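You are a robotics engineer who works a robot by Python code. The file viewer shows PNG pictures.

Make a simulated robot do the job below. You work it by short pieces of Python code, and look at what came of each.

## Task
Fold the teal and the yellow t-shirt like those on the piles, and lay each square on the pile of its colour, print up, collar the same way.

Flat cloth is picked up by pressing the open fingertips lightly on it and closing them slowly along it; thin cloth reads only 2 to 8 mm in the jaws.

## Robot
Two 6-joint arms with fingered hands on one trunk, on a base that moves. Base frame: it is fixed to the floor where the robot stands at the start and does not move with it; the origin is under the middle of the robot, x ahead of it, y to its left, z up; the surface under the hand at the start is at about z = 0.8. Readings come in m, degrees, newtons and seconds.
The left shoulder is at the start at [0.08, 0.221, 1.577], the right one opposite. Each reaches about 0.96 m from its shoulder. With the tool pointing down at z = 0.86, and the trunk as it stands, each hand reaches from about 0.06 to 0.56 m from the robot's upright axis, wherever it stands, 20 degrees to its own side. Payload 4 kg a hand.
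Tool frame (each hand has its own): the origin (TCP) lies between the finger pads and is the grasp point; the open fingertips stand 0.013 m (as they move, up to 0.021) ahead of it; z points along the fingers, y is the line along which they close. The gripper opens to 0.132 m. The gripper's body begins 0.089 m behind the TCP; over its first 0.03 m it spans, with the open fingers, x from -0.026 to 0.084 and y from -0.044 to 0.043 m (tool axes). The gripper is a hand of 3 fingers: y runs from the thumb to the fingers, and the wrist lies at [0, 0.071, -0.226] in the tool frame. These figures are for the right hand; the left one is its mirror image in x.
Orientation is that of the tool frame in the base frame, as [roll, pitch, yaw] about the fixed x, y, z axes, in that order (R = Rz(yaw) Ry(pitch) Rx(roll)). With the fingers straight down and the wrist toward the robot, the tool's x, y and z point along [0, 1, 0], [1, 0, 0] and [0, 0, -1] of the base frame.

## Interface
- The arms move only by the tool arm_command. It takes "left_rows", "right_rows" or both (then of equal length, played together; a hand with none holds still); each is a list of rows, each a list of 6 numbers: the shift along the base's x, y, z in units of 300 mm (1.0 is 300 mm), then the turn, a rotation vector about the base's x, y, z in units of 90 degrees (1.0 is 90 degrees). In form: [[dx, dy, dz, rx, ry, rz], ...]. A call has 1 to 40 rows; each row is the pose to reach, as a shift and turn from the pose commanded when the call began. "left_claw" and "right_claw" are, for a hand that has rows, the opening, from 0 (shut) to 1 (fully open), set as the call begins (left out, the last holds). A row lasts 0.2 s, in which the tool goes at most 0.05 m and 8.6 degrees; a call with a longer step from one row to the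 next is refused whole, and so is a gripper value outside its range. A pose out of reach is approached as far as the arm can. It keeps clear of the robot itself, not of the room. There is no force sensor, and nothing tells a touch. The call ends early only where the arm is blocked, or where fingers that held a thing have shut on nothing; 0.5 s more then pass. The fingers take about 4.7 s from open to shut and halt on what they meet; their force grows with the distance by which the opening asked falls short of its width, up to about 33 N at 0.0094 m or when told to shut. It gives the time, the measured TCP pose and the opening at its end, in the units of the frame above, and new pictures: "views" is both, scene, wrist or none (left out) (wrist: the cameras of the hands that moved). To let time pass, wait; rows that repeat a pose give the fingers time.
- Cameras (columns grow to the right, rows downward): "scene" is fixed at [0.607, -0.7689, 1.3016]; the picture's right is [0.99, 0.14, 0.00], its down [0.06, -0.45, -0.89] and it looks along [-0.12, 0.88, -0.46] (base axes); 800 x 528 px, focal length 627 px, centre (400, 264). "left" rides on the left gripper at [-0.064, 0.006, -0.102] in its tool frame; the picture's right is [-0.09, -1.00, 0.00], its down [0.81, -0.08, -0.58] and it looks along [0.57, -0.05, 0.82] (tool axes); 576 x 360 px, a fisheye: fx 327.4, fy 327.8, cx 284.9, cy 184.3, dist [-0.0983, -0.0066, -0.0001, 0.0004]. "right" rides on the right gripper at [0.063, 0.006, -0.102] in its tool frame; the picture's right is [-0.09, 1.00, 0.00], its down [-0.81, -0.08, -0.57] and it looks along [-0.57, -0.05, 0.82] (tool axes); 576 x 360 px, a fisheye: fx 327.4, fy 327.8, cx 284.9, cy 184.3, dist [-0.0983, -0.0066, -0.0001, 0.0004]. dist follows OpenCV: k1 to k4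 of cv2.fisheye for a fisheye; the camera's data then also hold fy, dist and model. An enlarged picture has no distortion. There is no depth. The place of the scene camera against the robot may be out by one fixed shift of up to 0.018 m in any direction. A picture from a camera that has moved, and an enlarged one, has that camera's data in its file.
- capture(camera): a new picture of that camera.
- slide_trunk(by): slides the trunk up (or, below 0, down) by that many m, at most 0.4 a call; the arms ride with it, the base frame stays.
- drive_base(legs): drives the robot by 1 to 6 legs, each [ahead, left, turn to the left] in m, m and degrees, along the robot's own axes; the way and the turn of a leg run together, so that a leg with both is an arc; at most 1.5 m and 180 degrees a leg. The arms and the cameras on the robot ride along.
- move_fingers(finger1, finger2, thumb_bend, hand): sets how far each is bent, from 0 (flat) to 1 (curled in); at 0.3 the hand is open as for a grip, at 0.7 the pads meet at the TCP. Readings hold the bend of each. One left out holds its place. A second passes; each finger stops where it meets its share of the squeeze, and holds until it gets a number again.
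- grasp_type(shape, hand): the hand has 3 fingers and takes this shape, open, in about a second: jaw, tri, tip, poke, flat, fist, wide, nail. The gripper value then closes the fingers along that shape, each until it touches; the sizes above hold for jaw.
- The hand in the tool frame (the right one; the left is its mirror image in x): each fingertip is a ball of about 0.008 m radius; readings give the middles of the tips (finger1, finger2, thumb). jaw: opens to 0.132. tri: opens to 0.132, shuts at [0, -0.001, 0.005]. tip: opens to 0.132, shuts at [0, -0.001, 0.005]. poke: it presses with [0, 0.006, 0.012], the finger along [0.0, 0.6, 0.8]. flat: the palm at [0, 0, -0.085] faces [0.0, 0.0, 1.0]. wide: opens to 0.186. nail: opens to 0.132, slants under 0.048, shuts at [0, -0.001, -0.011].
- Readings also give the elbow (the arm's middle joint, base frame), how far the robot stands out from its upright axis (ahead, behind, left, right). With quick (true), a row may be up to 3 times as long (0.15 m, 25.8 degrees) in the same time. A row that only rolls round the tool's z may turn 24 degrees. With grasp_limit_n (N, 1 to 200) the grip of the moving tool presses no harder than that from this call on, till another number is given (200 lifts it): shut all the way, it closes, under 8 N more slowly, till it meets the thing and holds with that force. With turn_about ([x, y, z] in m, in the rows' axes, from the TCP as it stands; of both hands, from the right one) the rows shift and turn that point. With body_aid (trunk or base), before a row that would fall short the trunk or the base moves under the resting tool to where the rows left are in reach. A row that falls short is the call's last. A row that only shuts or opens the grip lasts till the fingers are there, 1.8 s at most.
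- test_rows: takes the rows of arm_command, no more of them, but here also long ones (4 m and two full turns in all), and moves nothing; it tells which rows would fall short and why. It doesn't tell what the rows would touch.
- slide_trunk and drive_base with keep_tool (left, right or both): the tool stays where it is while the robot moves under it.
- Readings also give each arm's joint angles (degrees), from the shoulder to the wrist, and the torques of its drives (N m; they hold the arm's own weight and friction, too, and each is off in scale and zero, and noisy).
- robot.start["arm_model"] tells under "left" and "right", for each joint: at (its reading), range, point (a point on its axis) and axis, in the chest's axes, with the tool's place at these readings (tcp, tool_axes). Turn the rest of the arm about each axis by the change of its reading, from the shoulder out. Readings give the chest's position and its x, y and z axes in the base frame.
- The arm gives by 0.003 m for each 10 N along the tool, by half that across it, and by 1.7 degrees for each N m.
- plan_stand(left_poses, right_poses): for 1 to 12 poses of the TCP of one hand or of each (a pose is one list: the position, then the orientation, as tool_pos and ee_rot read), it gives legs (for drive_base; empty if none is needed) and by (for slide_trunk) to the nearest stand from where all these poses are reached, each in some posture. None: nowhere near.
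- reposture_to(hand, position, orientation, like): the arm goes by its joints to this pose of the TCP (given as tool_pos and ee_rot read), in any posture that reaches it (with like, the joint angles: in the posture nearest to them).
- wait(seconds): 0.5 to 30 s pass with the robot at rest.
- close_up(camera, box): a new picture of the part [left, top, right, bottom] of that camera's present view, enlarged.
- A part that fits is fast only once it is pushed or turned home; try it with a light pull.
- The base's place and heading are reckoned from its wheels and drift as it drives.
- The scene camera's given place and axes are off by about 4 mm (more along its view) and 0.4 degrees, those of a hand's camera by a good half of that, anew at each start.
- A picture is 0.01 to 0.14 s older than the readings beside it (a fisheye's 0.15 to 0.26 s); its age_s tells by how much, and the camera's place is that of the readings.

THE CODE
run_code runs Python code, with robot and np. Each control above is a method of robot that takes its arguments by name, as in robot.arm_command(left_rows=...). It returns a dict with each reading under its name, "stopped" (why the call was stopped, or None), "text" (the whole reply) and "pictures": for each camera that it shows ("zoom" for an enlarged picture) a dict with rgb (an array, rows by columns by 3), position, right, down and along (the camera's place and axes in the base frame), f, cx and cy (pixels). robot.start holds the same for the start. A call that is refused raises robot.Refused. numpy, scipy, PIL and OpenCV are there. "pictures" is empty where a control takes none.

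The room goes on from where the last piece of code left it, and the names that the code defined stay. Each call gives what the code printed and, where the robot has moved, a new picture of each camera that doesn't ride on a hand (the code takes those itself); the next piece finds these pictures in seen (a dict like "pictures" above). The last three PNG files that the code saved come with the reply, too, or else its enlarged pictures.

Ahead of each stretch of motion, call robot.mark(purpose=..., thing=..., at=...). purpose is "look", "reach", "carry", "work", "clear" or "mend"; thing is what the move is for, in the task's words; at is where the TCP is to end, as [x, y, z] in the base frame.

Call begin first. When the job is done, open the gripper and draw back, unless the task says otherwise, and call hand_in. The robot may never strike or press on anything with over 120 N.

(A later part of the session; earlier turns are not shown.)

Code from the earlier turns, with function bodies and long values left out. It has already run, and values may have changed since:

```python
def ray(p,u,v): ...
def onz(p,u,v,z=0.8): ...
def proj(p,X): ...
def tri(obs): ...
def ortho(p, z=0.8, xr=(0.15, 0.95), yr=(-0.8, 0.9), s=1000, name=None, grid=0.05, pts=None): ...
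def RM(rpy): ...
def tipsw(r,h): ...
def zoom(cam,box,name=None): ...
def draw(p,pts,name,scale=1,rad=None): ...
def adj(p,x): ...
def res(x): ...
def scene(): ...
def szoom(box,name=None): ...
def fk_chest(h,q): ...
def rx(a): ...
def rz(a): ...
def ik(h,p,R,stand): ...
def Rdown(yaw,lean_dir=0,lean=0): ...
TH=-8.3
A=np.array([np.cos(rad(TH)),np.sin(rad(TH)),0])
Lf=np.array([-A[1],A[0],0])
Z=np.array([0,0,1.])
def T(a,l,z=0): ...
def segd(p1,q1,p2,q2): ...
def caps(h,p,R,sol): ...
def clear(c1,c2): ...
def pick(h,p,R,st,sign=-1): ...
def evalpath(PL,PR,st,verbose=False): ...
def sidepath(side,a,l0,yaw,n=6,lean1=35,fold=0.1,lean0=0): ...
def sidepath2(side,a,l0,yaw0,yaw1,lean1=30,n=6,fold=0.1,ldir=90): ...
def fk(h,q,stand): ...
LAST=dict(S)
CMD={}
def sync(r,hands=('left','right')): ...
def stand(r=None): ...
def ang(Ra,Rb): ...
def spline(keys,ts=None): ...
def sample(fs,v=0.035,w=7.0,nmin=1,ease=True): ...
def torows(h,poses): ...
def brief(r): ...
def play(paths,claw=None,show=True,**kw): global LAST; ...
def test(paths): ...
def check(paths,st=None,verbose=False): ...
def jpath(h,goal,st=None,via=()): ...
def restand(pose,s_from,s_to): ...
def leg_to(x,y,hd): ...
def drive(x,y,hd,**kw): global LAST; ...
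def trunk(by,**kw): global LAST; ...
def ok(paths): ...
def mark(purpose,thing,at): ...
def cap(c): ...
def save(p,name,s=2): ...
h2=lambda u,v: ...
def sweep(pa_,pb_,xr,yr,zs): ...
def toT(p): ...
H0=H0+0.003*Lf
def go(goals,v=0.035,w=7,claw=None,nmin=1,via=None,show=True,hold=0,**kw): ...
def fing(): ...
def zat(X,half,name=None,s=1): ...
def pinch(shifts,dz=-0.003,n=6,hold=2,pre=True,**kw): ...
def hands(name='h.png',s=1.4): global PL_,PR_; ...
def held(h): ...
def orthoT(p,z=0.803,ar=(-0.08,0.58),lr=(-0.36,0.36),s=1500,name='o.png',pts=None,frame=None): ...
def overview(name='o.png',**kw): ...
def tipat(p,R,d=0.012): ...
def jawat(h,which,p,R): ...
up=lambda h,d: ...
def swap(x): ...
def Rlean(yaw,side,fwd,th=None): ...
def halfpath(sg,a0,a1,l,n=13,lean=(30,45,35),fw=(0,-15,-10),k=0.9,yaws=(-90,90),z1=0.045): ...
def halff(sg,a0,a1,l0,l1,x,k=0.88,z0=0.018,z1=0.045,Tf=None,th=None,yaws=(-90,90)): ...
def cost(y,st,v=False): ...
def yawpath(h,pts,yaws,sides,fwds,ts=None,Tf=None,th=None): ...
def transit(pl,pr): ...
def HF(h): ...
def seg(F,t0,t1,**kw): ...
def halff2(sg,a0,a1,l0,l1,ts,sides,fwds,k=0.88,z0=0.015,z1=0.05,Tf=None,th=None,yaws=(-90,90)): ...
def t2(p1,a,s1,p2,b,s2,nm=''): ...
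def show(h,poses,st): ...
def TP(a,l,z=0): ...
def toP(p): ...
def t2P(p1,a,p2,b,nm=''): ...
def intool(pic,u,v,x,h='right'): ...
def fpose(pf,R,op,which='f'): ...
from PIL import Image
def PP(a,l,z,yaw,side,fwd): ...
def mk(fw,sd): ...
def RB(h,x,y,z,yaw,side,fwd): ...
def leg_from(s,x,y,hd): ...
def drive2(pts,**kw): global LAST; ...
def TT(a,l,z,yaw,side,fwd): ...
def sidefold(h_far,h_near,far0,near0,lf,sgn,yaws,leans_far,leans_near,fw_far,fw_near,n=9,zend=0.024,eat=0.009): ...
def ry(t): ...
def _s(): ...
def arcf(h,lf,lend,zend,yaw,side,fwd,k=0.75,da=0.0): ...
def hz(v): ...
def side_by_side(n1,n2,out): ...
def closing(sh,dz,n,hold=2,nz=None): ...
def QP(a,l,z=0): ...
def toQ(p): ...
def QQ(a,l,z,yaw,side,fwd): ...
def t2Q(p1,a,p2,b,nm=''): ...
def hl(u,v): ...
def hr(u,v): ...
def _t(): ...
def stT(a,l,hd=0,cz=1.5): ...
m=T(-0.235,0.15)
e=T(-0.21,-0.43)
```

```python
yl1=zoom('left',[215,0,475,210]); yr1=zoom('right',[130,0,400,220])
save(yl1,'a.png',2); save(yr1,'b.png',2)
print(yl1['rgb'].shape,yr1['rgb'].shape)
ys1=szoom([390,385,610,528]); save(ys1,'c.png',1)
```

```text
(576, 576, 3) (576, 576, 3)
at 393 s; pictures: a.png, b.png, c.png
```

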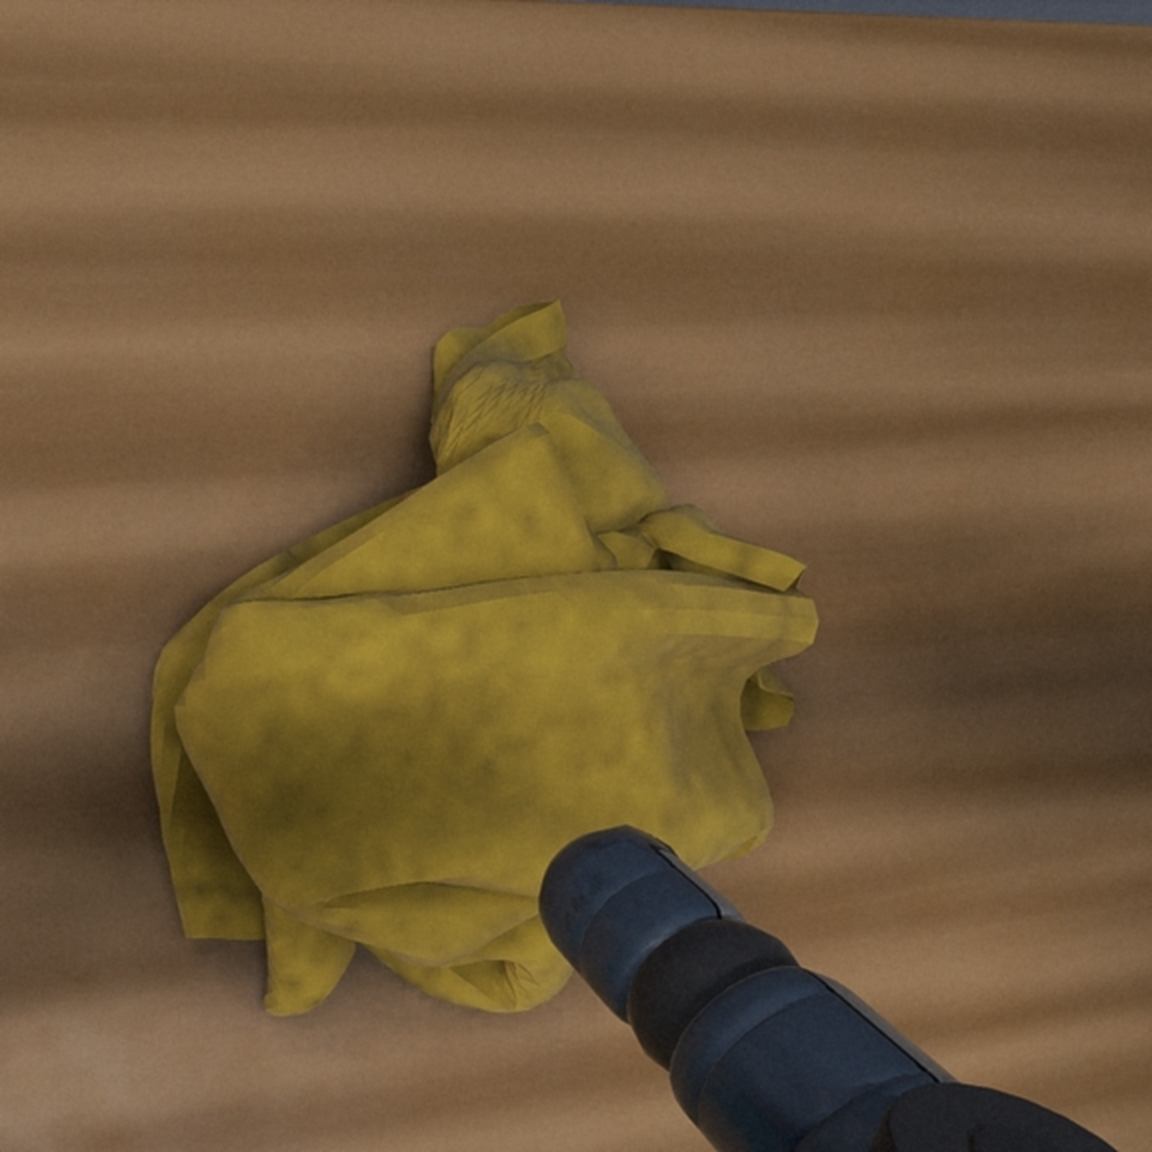

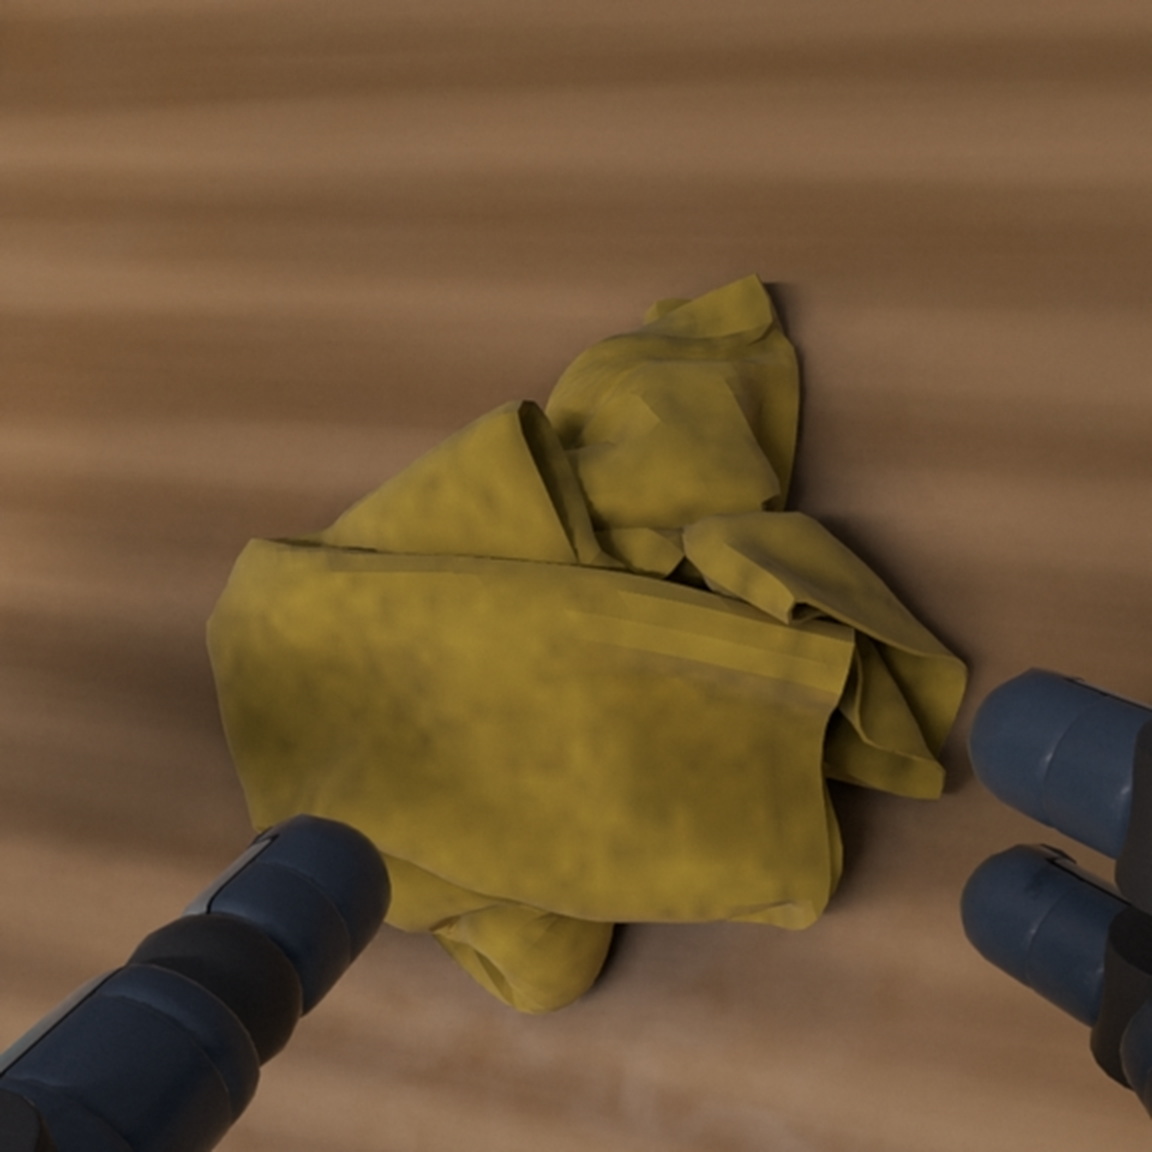

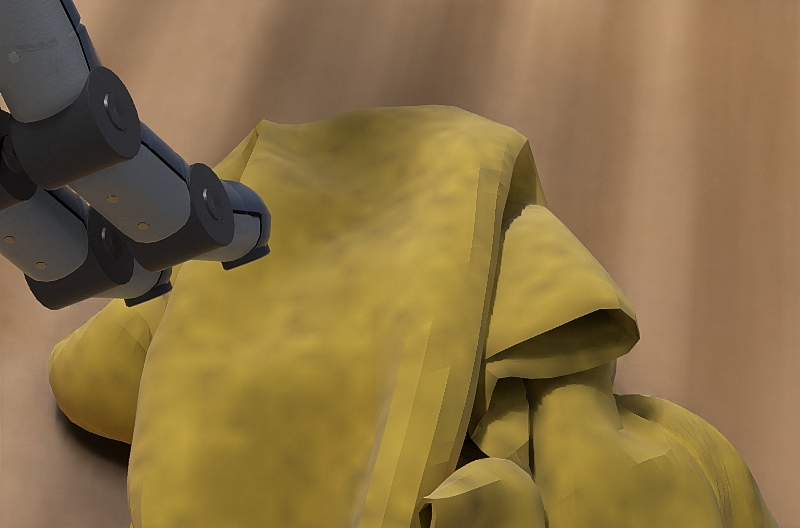

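```python
def zsub(cam,zp,uv,half_px,s=2):
    """enlarge round a point given in an earlier zoom picture (saved at scale s)"""
    base=cap(cam); d=ray(zp,uv[0]/s,uv[1]/s); u,v=proj(base,np.array(zp['position'])+d)
    u=np.clip(u,half_px,576-half_px); v=np.clip(v,half_px,360-half_px)
    return zoom(cam,[u-half_px,v-half_px,u+half_px,v+half_px])
def enh(im,g=0.7):
    x=im.astype(np.float32)/255; x=x/np.percentile(x,99.5); return (np.clip(x,0,1)**g*255).astype(np.uint8)
def show(ps,name,s=1.4,g=0.75):
    im=np.hstack([enh(p['rgb'],g) for p in ps]); Image.fromarray(im).resize((int(im.shape[1]*s),int(im.shape[0]*s)),Image.LANCZOS).save(name)
q1=zsub('right',yr1,(830,720),55); q2=zsub('left',yl1,(740,650),50)
show([q2,q1],'a.png')
q3=zsub('left',yl1,(260,800),55); q4=zsub('right',yr1,(650,450),55)
show([q3,q4],'b.png')
t2(yl1,(815,600),2,yr1,(853,630),2,'corner')
t2(yl1,(228,603),2,yr1,(250,540),2,'left end')
t2(yl1,(540,425),2,yr1,(520,402),2,'tri tip')
t2(yl1,(560,300),2,yr1,(757,275),2,'far tip')
t2(yl1,(770,830),2,yr1,(815,925),2,'near right')
t2(yl1,(790,725),2,yr1,(940,797),2,'low right')
t2(yl1,(783,590),2,yr1,(790,622),2,'small corner')
print(toT(onz(yl1,187/2,935/2,0.803)),toT(onz(yl1,270/2,1010/2,0.81)))
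```

```text
corner [ 0.4897 -0.6031  0.0565] [0.002 0.002]
left end [ 0.5019 -0.436   0.0491] [0.0039 0.0039]
tri tip [ 0.5345 -0.5176  0.0677] [0.0036 0.0036]
far tip [ 0.5931 -0.5585  0.0181] [0.0041 0.0041]
near right [ 0.4232 -0.6022  0.0302] [0.0059 0.0059]
low right [ 0.4592 -0.6286  0.0119] [0.0034 0.0034]
small corner [ 0.4905 -0.5888  0.0611] [0.0035 0.0035]
[ 0.4228 -0.42    0.003 ] [ 0.3972 -0.4404  0.01  ]
at 393 s; pictures: a.png, b.png
```

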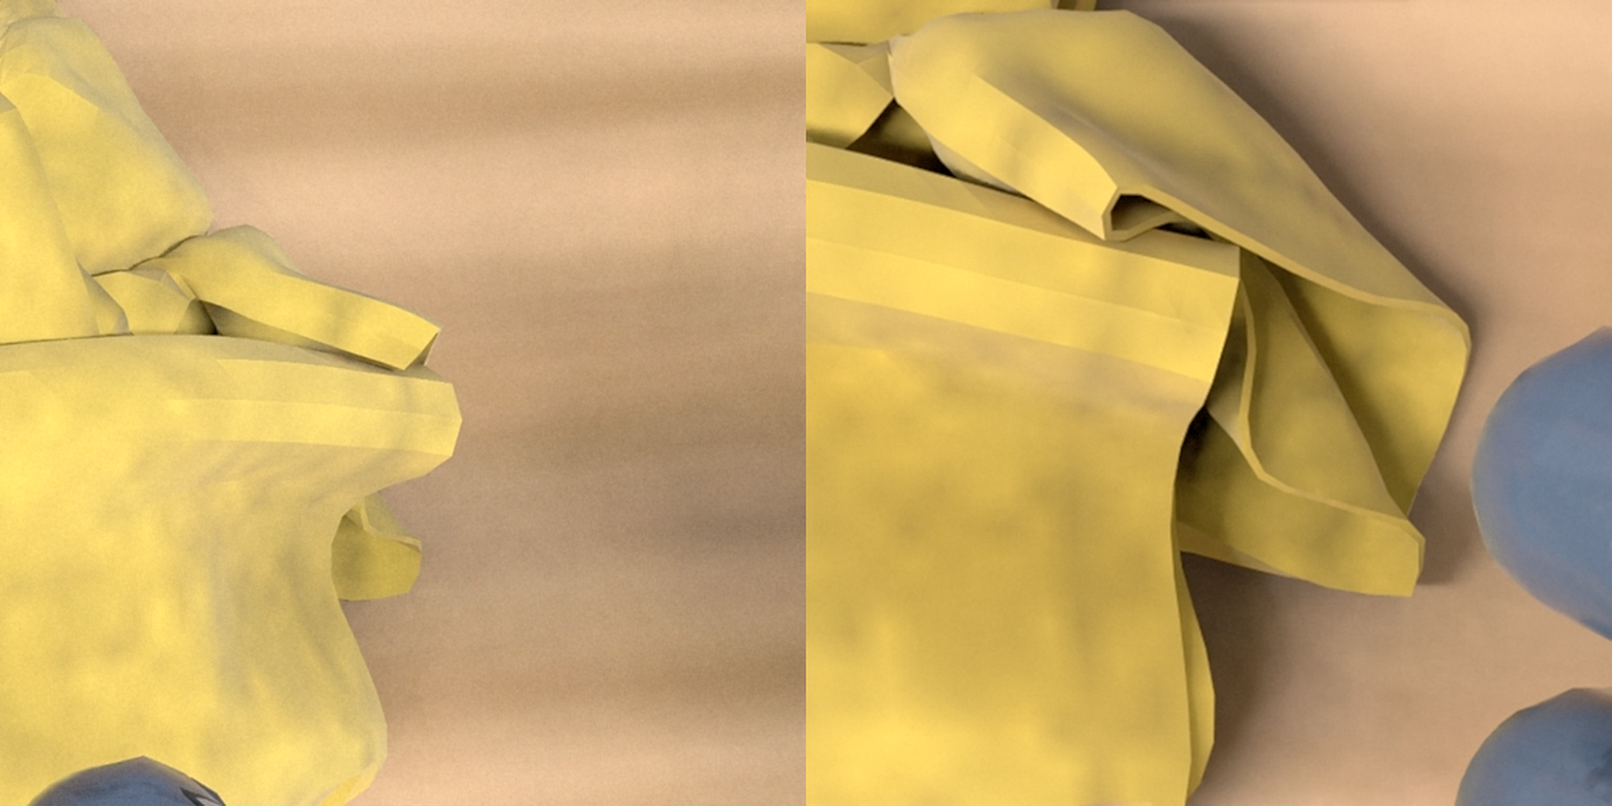

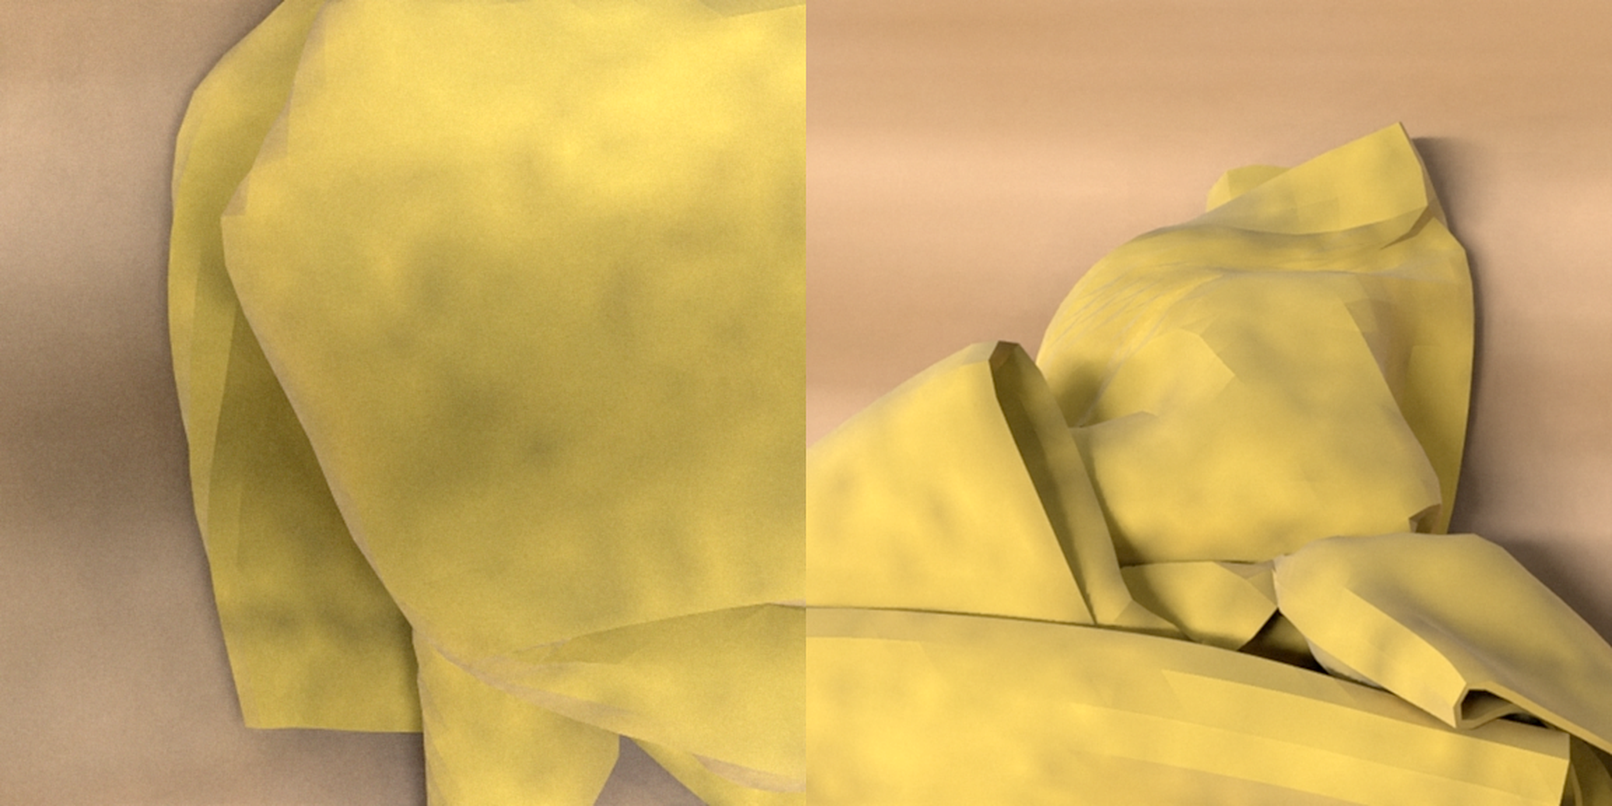

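```python
mark('reach','yellow t-shirt',T(0.475,-0.595,0.055))
trunk(-0.08)
hands()
def zw(cam,X,half):
    base=cap(cam); u,v=proj(base,X)
    u=np.clip(u,half,576-half); v=np.clip(v,half,360-half)
    return zoom(cam,[u-half,v-half,u+half,v+half])
yl2=zw('left',T(0.48,-0.6,0.05),50); yr2=zw('right',T(0.48,-0.6,0.05),75)
show([yl2,yr2],'a.png')
```

```text
t 394.1 stopped None base [-0.0188, -0.1006, -8.0] chest z 1.4589
  left [0.6234, -0.176, 0.9107] [-168.3, 34.0, 165.4] w 0.0699 err mm [0.0, 0.0, 0.0] 0.0 q [-9.9, 13.1, 0.0, 80.0, 55.1, -68.6, 66.7]
  right [0.5948, -0.3732, 0.9108] [-168.2, -34.0, -1.9] w 0.0707 err mm [0.0, 0.0, 0.0] 0.0 q [11.4, 13.2, 0.0, 80.0, 58.8, -86.1, 55.1]
at 394 s; pictures: scene, h.png, a.png
```

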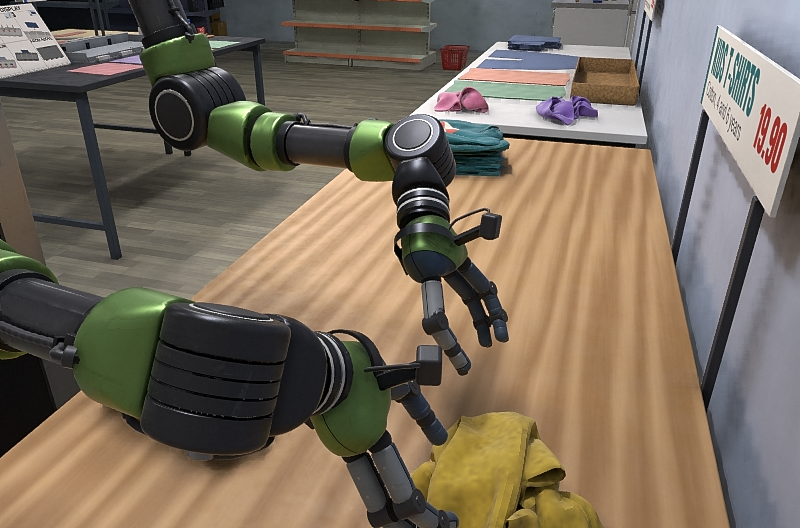

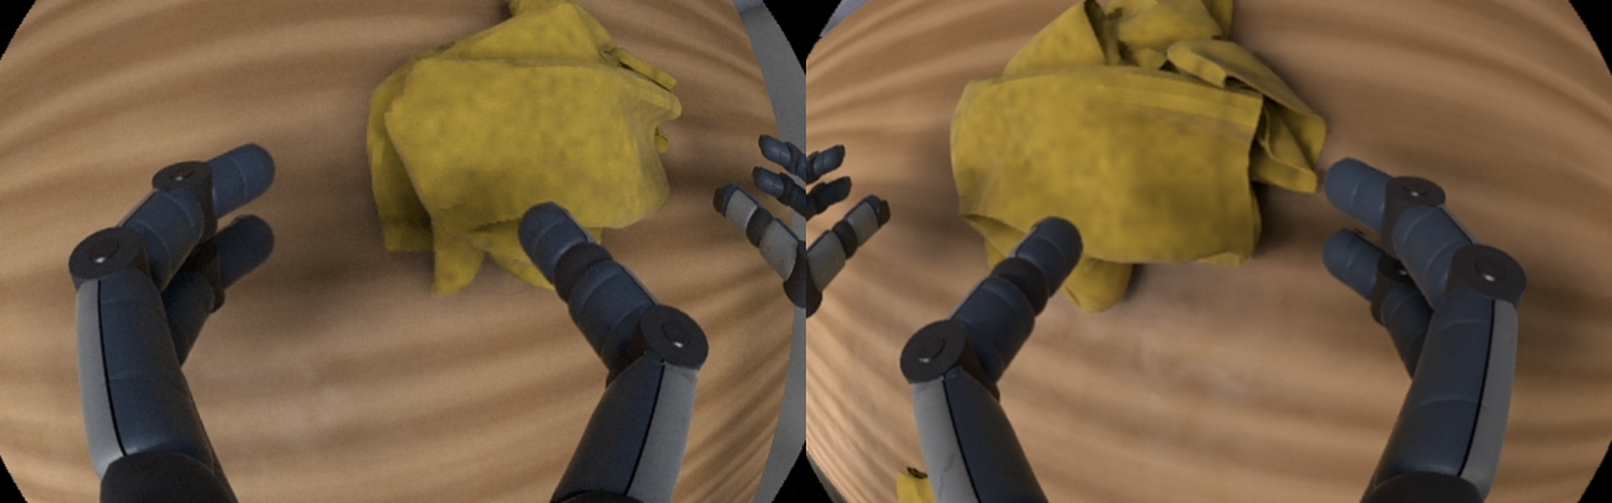

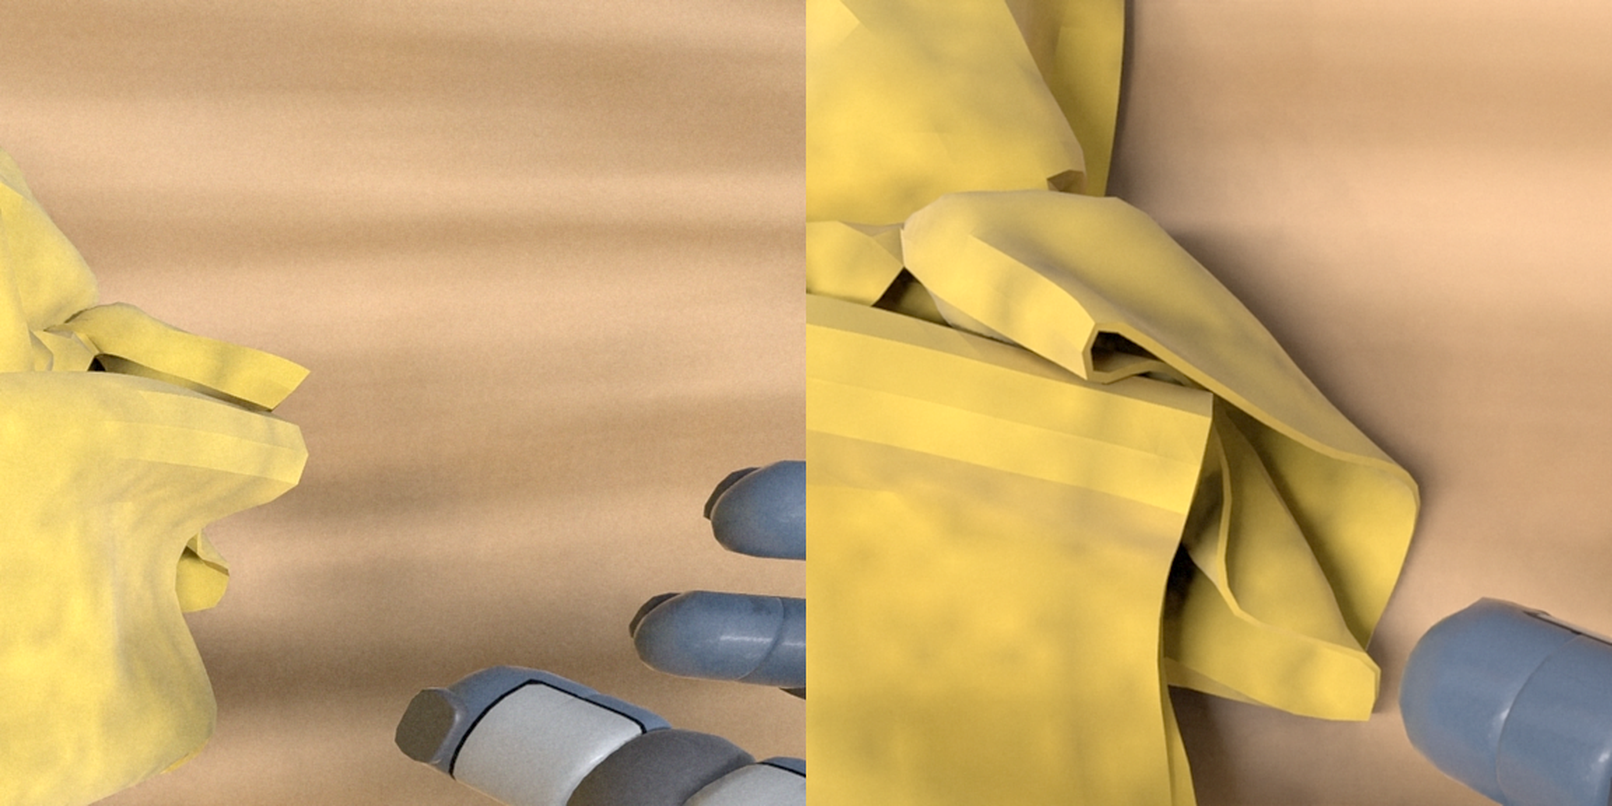

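```python
print(LAST['left_elbow'],LAST['right_elbow'])
def sl(u,v): return (u/1.4,v/1.4)
def sr(u,v): return (u/1.4-576,v/1.4)
def m2(pl,a,pr,b,nm=''):
    X,e=tri([(pl,*sl(*a)),(pr,*sr(*b))]); print(nm,toT(X),e); return X
m2(yl2,(298,425),yr2,(1212,418),'ridge far')
m2(yl2,(308,452),yr2,(1202,462),'ridge mid')
m2(yl2,(298,482),yr2,(1187,512),'ridge near')
m2(yl2,(272,411),yr2,(1087,378),'cuff tip low')
m2(yl2,(310,371),yr2,(1095,322),'cuff tip hi')
m2(yl2,(228,572),yr2,(1378,668),'cuff low corner')
m2(yl2,(200,533),yr2,(1222,590),'cuff inner')
# same camera, two heights
def mm(p1,a,p2,b,nm=''):
    X,e=tri([(p1,*a),(p2,*b)]); print(nm,toT(X),e)
mm(q1,sr(1238,275),yr2,sr(1212,418),'ridge far RR')
mm(q1,sr(1207,380),yr2,sr(1187,512),'ridge near RR')
mm(q1,sr(1250,445),yr2,sr(1222,590),'cuff inner RR')
mm(q1,sr(1420,540),yr2,sr(1378,668),'cuff low RR')
mm(q1,sr(1468,330),yr2,sr(1418,490),'cuff far RR')
print(toT(yr2['position']),toT(yl2['position']))
```

```text
[0.21, 0.071, 1.102] [0.148, -0.37, 1.103]
ridge far [ 0.4896 -0.6033  0.0518] [0.0031 0.0031]
ridge mid [ 0.4834 -0.6031  0.0535] [0.003 0.003]
ridge near [ 0.4777 -0.602   0.0519] [0.0031 0.0031]
cuff tip low [ 0.4907 -0.5881  0.0587] [0.0027 0.0027]
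cuff tip hi [ 0.4952 -0.5896  0.0655] [0.0029 0.0029]
cuff low corner [ 0.4675 -0.6285  0.0119] [0.0034 0.0034]
cuff inner [ 0.4743 -0.6049  0.0259] [0.0038 0.0038]
ridge far RR [ 0.4856 -0.6036  0.0538] [0.0002 0.0002]
ridge near RR [ 0.4731 -0.6024  0.0564] [0.0005 0.0005]
cuff inner RR [ 0.47   -0.6055  0.0284] [0.0002 0.0002]
cuff low RR [ 0.4596 -0.6284  0.04  ] [0.0001 0.0001]
cuff far RR [ 0.4897 -0.6302  0.0159] [0. 0.]
[ 0.4301 -0.6281  0.2279] [ 0.4304 -0.3754  0.2286]
at 394 s; pictures: none, as the robot has not moved
```

```python
st=stand()
for yw in (-12,-20,-30):
    for fw in (-18,-22,-26,-30):
        R_=Rlean(yw,-6,fw); g=fpose(T(0.498,-0.589,0.045),R_,0.024)
        print(yw,fw,toT(g[0]),evalpath(None,[g],st)[0],evalpath(None,[g],(*st[:3],1.42))[0])
```

```text
-12 -18 [ 0.4778 -0.5851  0.0441] 10.2 11.8
-12 -22 [ 0.4779 -0.585   0.0427] 21.8 12.8
-12 -26 [ 0.4781 -0.5849  0.0413] 22.8 14.7
-12 -30 [ 0.4784 -0.5848  0.04  ] 24.8 17.2
-20 -18 [ 0.4785 -0.5824  0.0446] 11.7 12.7
-20 -22 [ 0.4786 -0.5823  0.0433] 22.6 13.8
-20 -26 [ 0.4788 -0.5823  0.0419] 23.6 15.7
-20 -30 [ 0.479  -0.5822  0.0406] 25.7 18.3
-30 -18 [ 0.4798 -0.5793  0.0454] 14.4 14.5
-30 -22 [ 0.4799 -0.5792  0.0442] 24.0 15.7
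-30 -26 [ 0.48   -0.5792  0.0429] 25.2 17.7
-30 -30 [ 0.4802 -0.5791  0.0417] 27.4 20.3
at 394 s; pictures: none, as the robot has not moved
```

```python
RA=Rlean(-14,-6,-22)
g=fpose(T(0.476,-0.590,0.074),RA,0.024)
go({'right':g},claw={'right':0.024},v=0.03)
print(toT(tipsw(LAST,'right')[0]),toT(tipsw(LAST,'right')[1]),toT(tipsw(LAST,'right')[2]))
yl3=zw('left',T(0.48,-0.59,0.06),55); yr3=zw('right',T(0.48,-0.59,0.055),90)
show([yl3,yr3],'a.png')
```

```text
t 396.8 stopped None base [-0.0188, -0.1006, -8.0] chest z 1.4592
  left [0.6231, -0.1756, 0.91] [-168.3, 34.0, 165.4] w 0.0699 err mm [-0.3, 0.4, -0.7] 0.0 q [-9.9, 13.1, 0.0, 80.0, 55.1, -68.5, 66.6]
  right [0.6228, -0.3606, 0.8704] [159.9, -11.1, 69.6] w 0.0247 err mm [0.1, 0.4, -1.4] 0.2 q [-0.9, 30.9, 0.0, 56.6, 15.2, -104.3, 12.8]
[ 0.4788 -0.5779  0.075 ] [ 0.474  -0.6012  0.0699] [ 0.4384 -0.5792  0.0588]
at 397 s; pictures: scene, a.png
```

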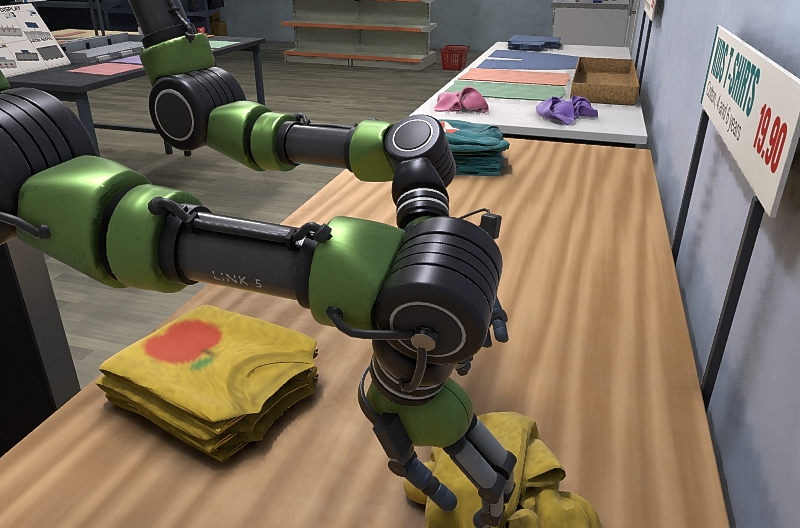

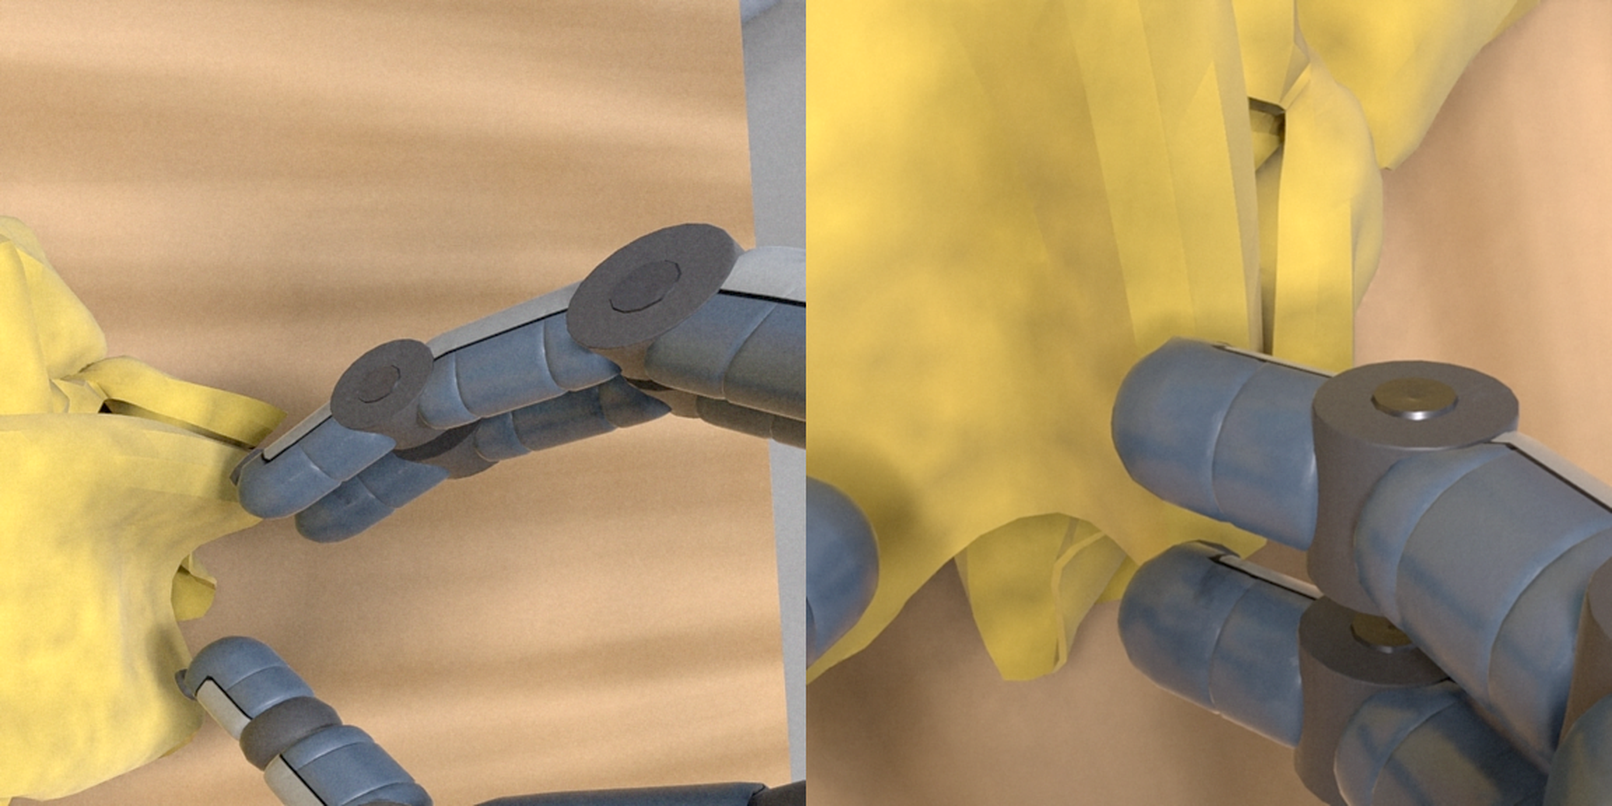

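```python
k=[fpose(T(*q),RA,0.024) for q in [(0.485,-0.588,0.066),(0.496,-0.588,0.059),(0.499,-0.588,0.045)]]
go({'right':k[2]},via={'right':k[:2]},v=0.01,nmin=4,show=False)
yl3=zw('left',T(0.48,-0.59,0.05),45); yr3=zw('right',T(0.48,-0.59,0.045),90)
show([yl3,yr3],'a.png')
```

```text
at 398 s; pictures: scene, a.png
```

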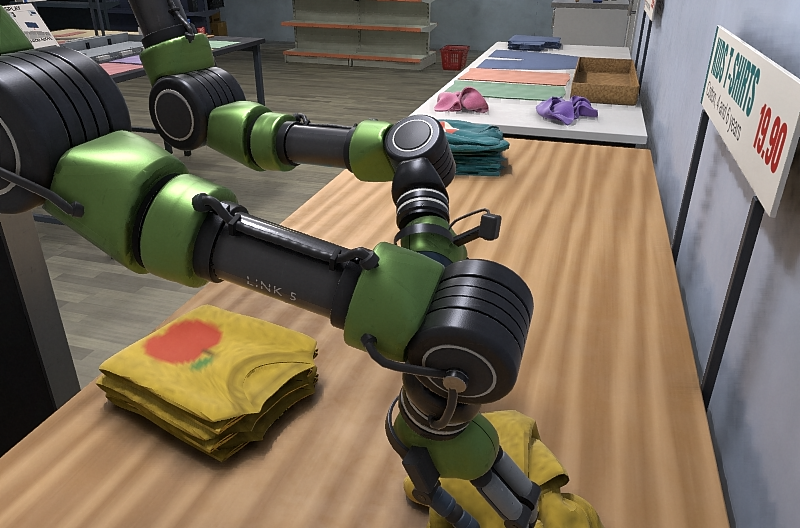

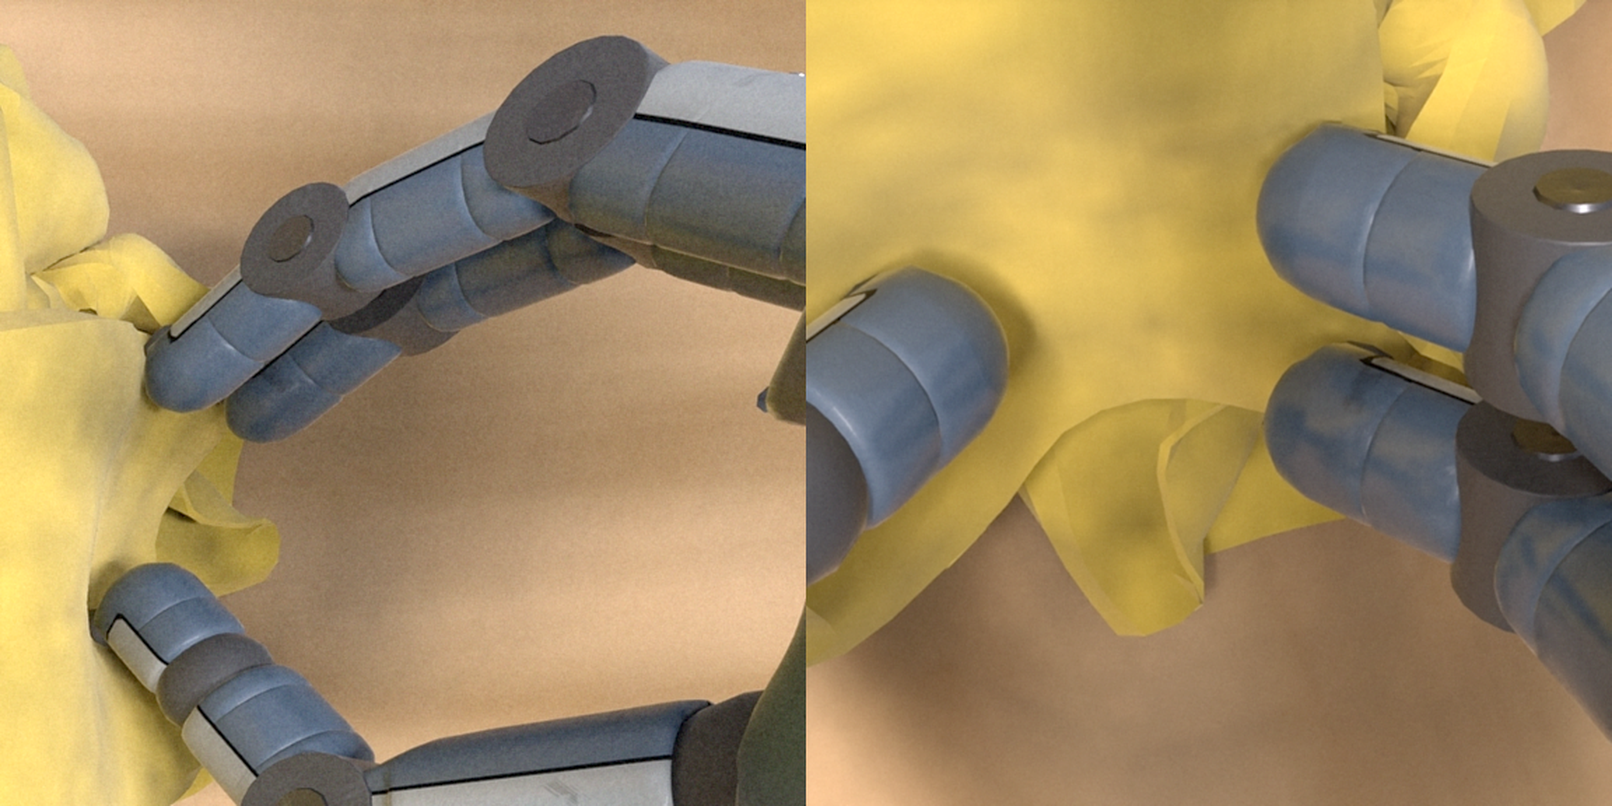

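```python
th_=tipsw(LAST,'right')[2]; print(toT(th_))
g1=fpose(th_,RA,0.044,'t'); g2=(g1[0]-Z*0.009,RA)
play({'right':[((CMD['right'][0]+g1[0])/2,RA),g1,g1,g1,((g1[0]+g2[0])/2,RA),g2]},claw={'right':0.044})
print([toT(x) for x in tipsw(LAST,'right')])
yl3=zw('left',T(0.485,-0.59,0.04),45); yr3=zw('right',T(0.49,-0.59,0.04),110)
show([yl3,yr3],'a.png')
```

```text
[ 0.4608 -0.5775  0.0301]
t 404.4 stopped None base [-0.0188, -0.1006, -8.0] chest z 1.4592
  left [0.623, -0.1757, 0.9099] [-168.3, 34.0, 165.4] w 0.0699 err mm [-0.4, 0.3, -0.8] 0.0 q [-9.9, 13.0, 0.0, 80.0, 55.1, -68.5, 66.6]
  right [0.6529, -0.3661, 0.8343] [159.9, -11.1, 69.6] w 0.0338 err mm [-0.7, 0.1, -0.9] 0.2 q [-0.7, 42.5, 0.0, 29.8, 14.7, -89.7, 8.8]
[array([ 0.5119, -0.5797,  0.0397]), array([ 0.507 , -0.6027,  0.0358]), array([ 0.4649, -0.5798,  0.0228])]
at 404 s; pictures: scene, a.png
```

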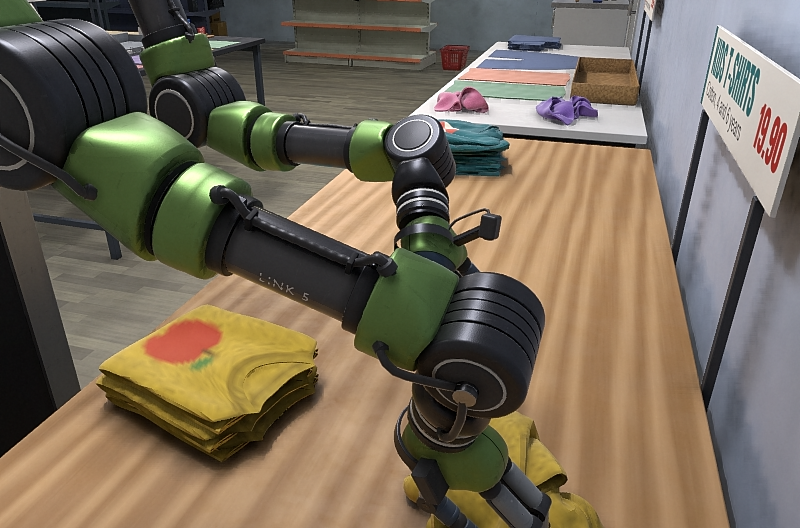

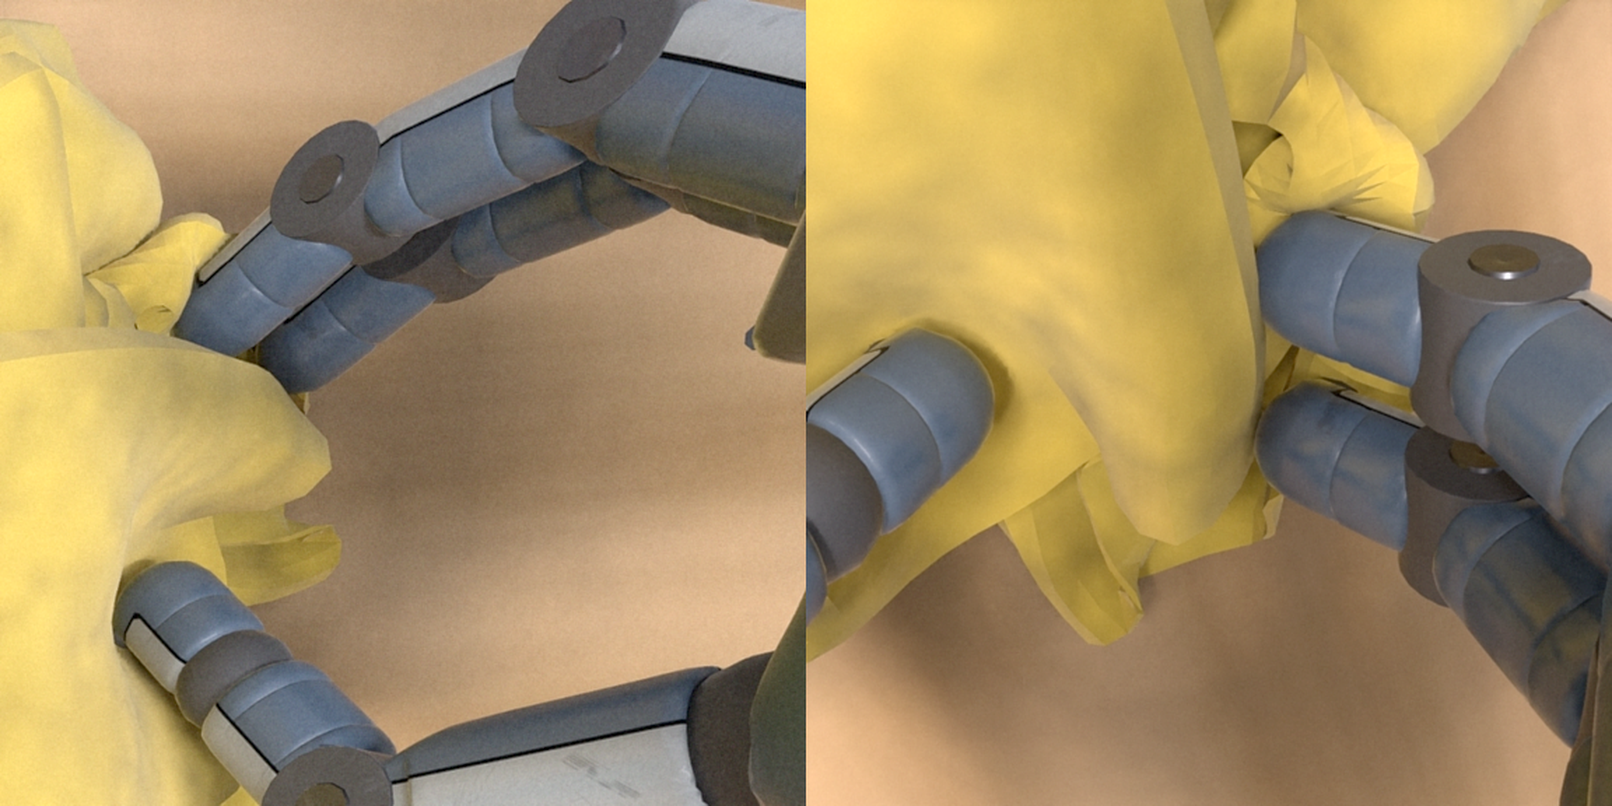

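```python
yv=hz(RA[:,1])
closing({'right':-0.007*yv},0.003,6,hold=2)
print(held('right'))
mark('carry','yellow t-shirt',T(0.45,-0.55,0.12))
go({'right':TT(0.455,-0.555,0.115,-25,-12,-30)},v=0.025)
print(held('right'))
hands()
yl3=zw('left',CMD['right'][0],60); yr3=zw('right',CMD['right'][0],110)
show([yl3,yr3],'a.png')
```

```text
t 406.2 stopped None base [-0.0188, -0.1006, -8.0] chest z 1.4592
  left [0.623, -0.1757, 0.9099] [-168.3, 34.0, 165.4] w 0.0699 err mm [-0.4, 0.3, -0.8] 0.0 q [-9.9, 13.0, 0.0, 80.0, 55.1, -68.5, 66.6]
  right [0.6463, -0.3627, 0.8376] [159.9, -11.1, 69.6] w 0.0122 err mm [-0.9, 0.6, -0.6] 0.2 q [-1.0, 39.2, 0.0, 36.5, 14.8, -92.9, 9.9]
0.014
t 408.4 stopped None base [-0.0188, -0.1006, -8.0] chest z 1.4592
  left [0.623, -0.1757, 0.91] [-168.3, 34.0, 165.4] w 0.0699 err mm [-0.4, 0.3, -0.7] 0.0 q [-9.9, 13.1, 0.0, 79.9, 55.1, -68.5, 66.6]
  right [0.6252, -0.3307, 0.9142] [156.6, -22.8, 61.5] w 0.0118 err mm [-0.8, 0.2, -0.8] 0.1 q [-0.4, 23.6, 0.0, 73.1, 27.5, -103.5, 22.4]
0.014
at 408 s; pictures: scene, h.png, a.png
```

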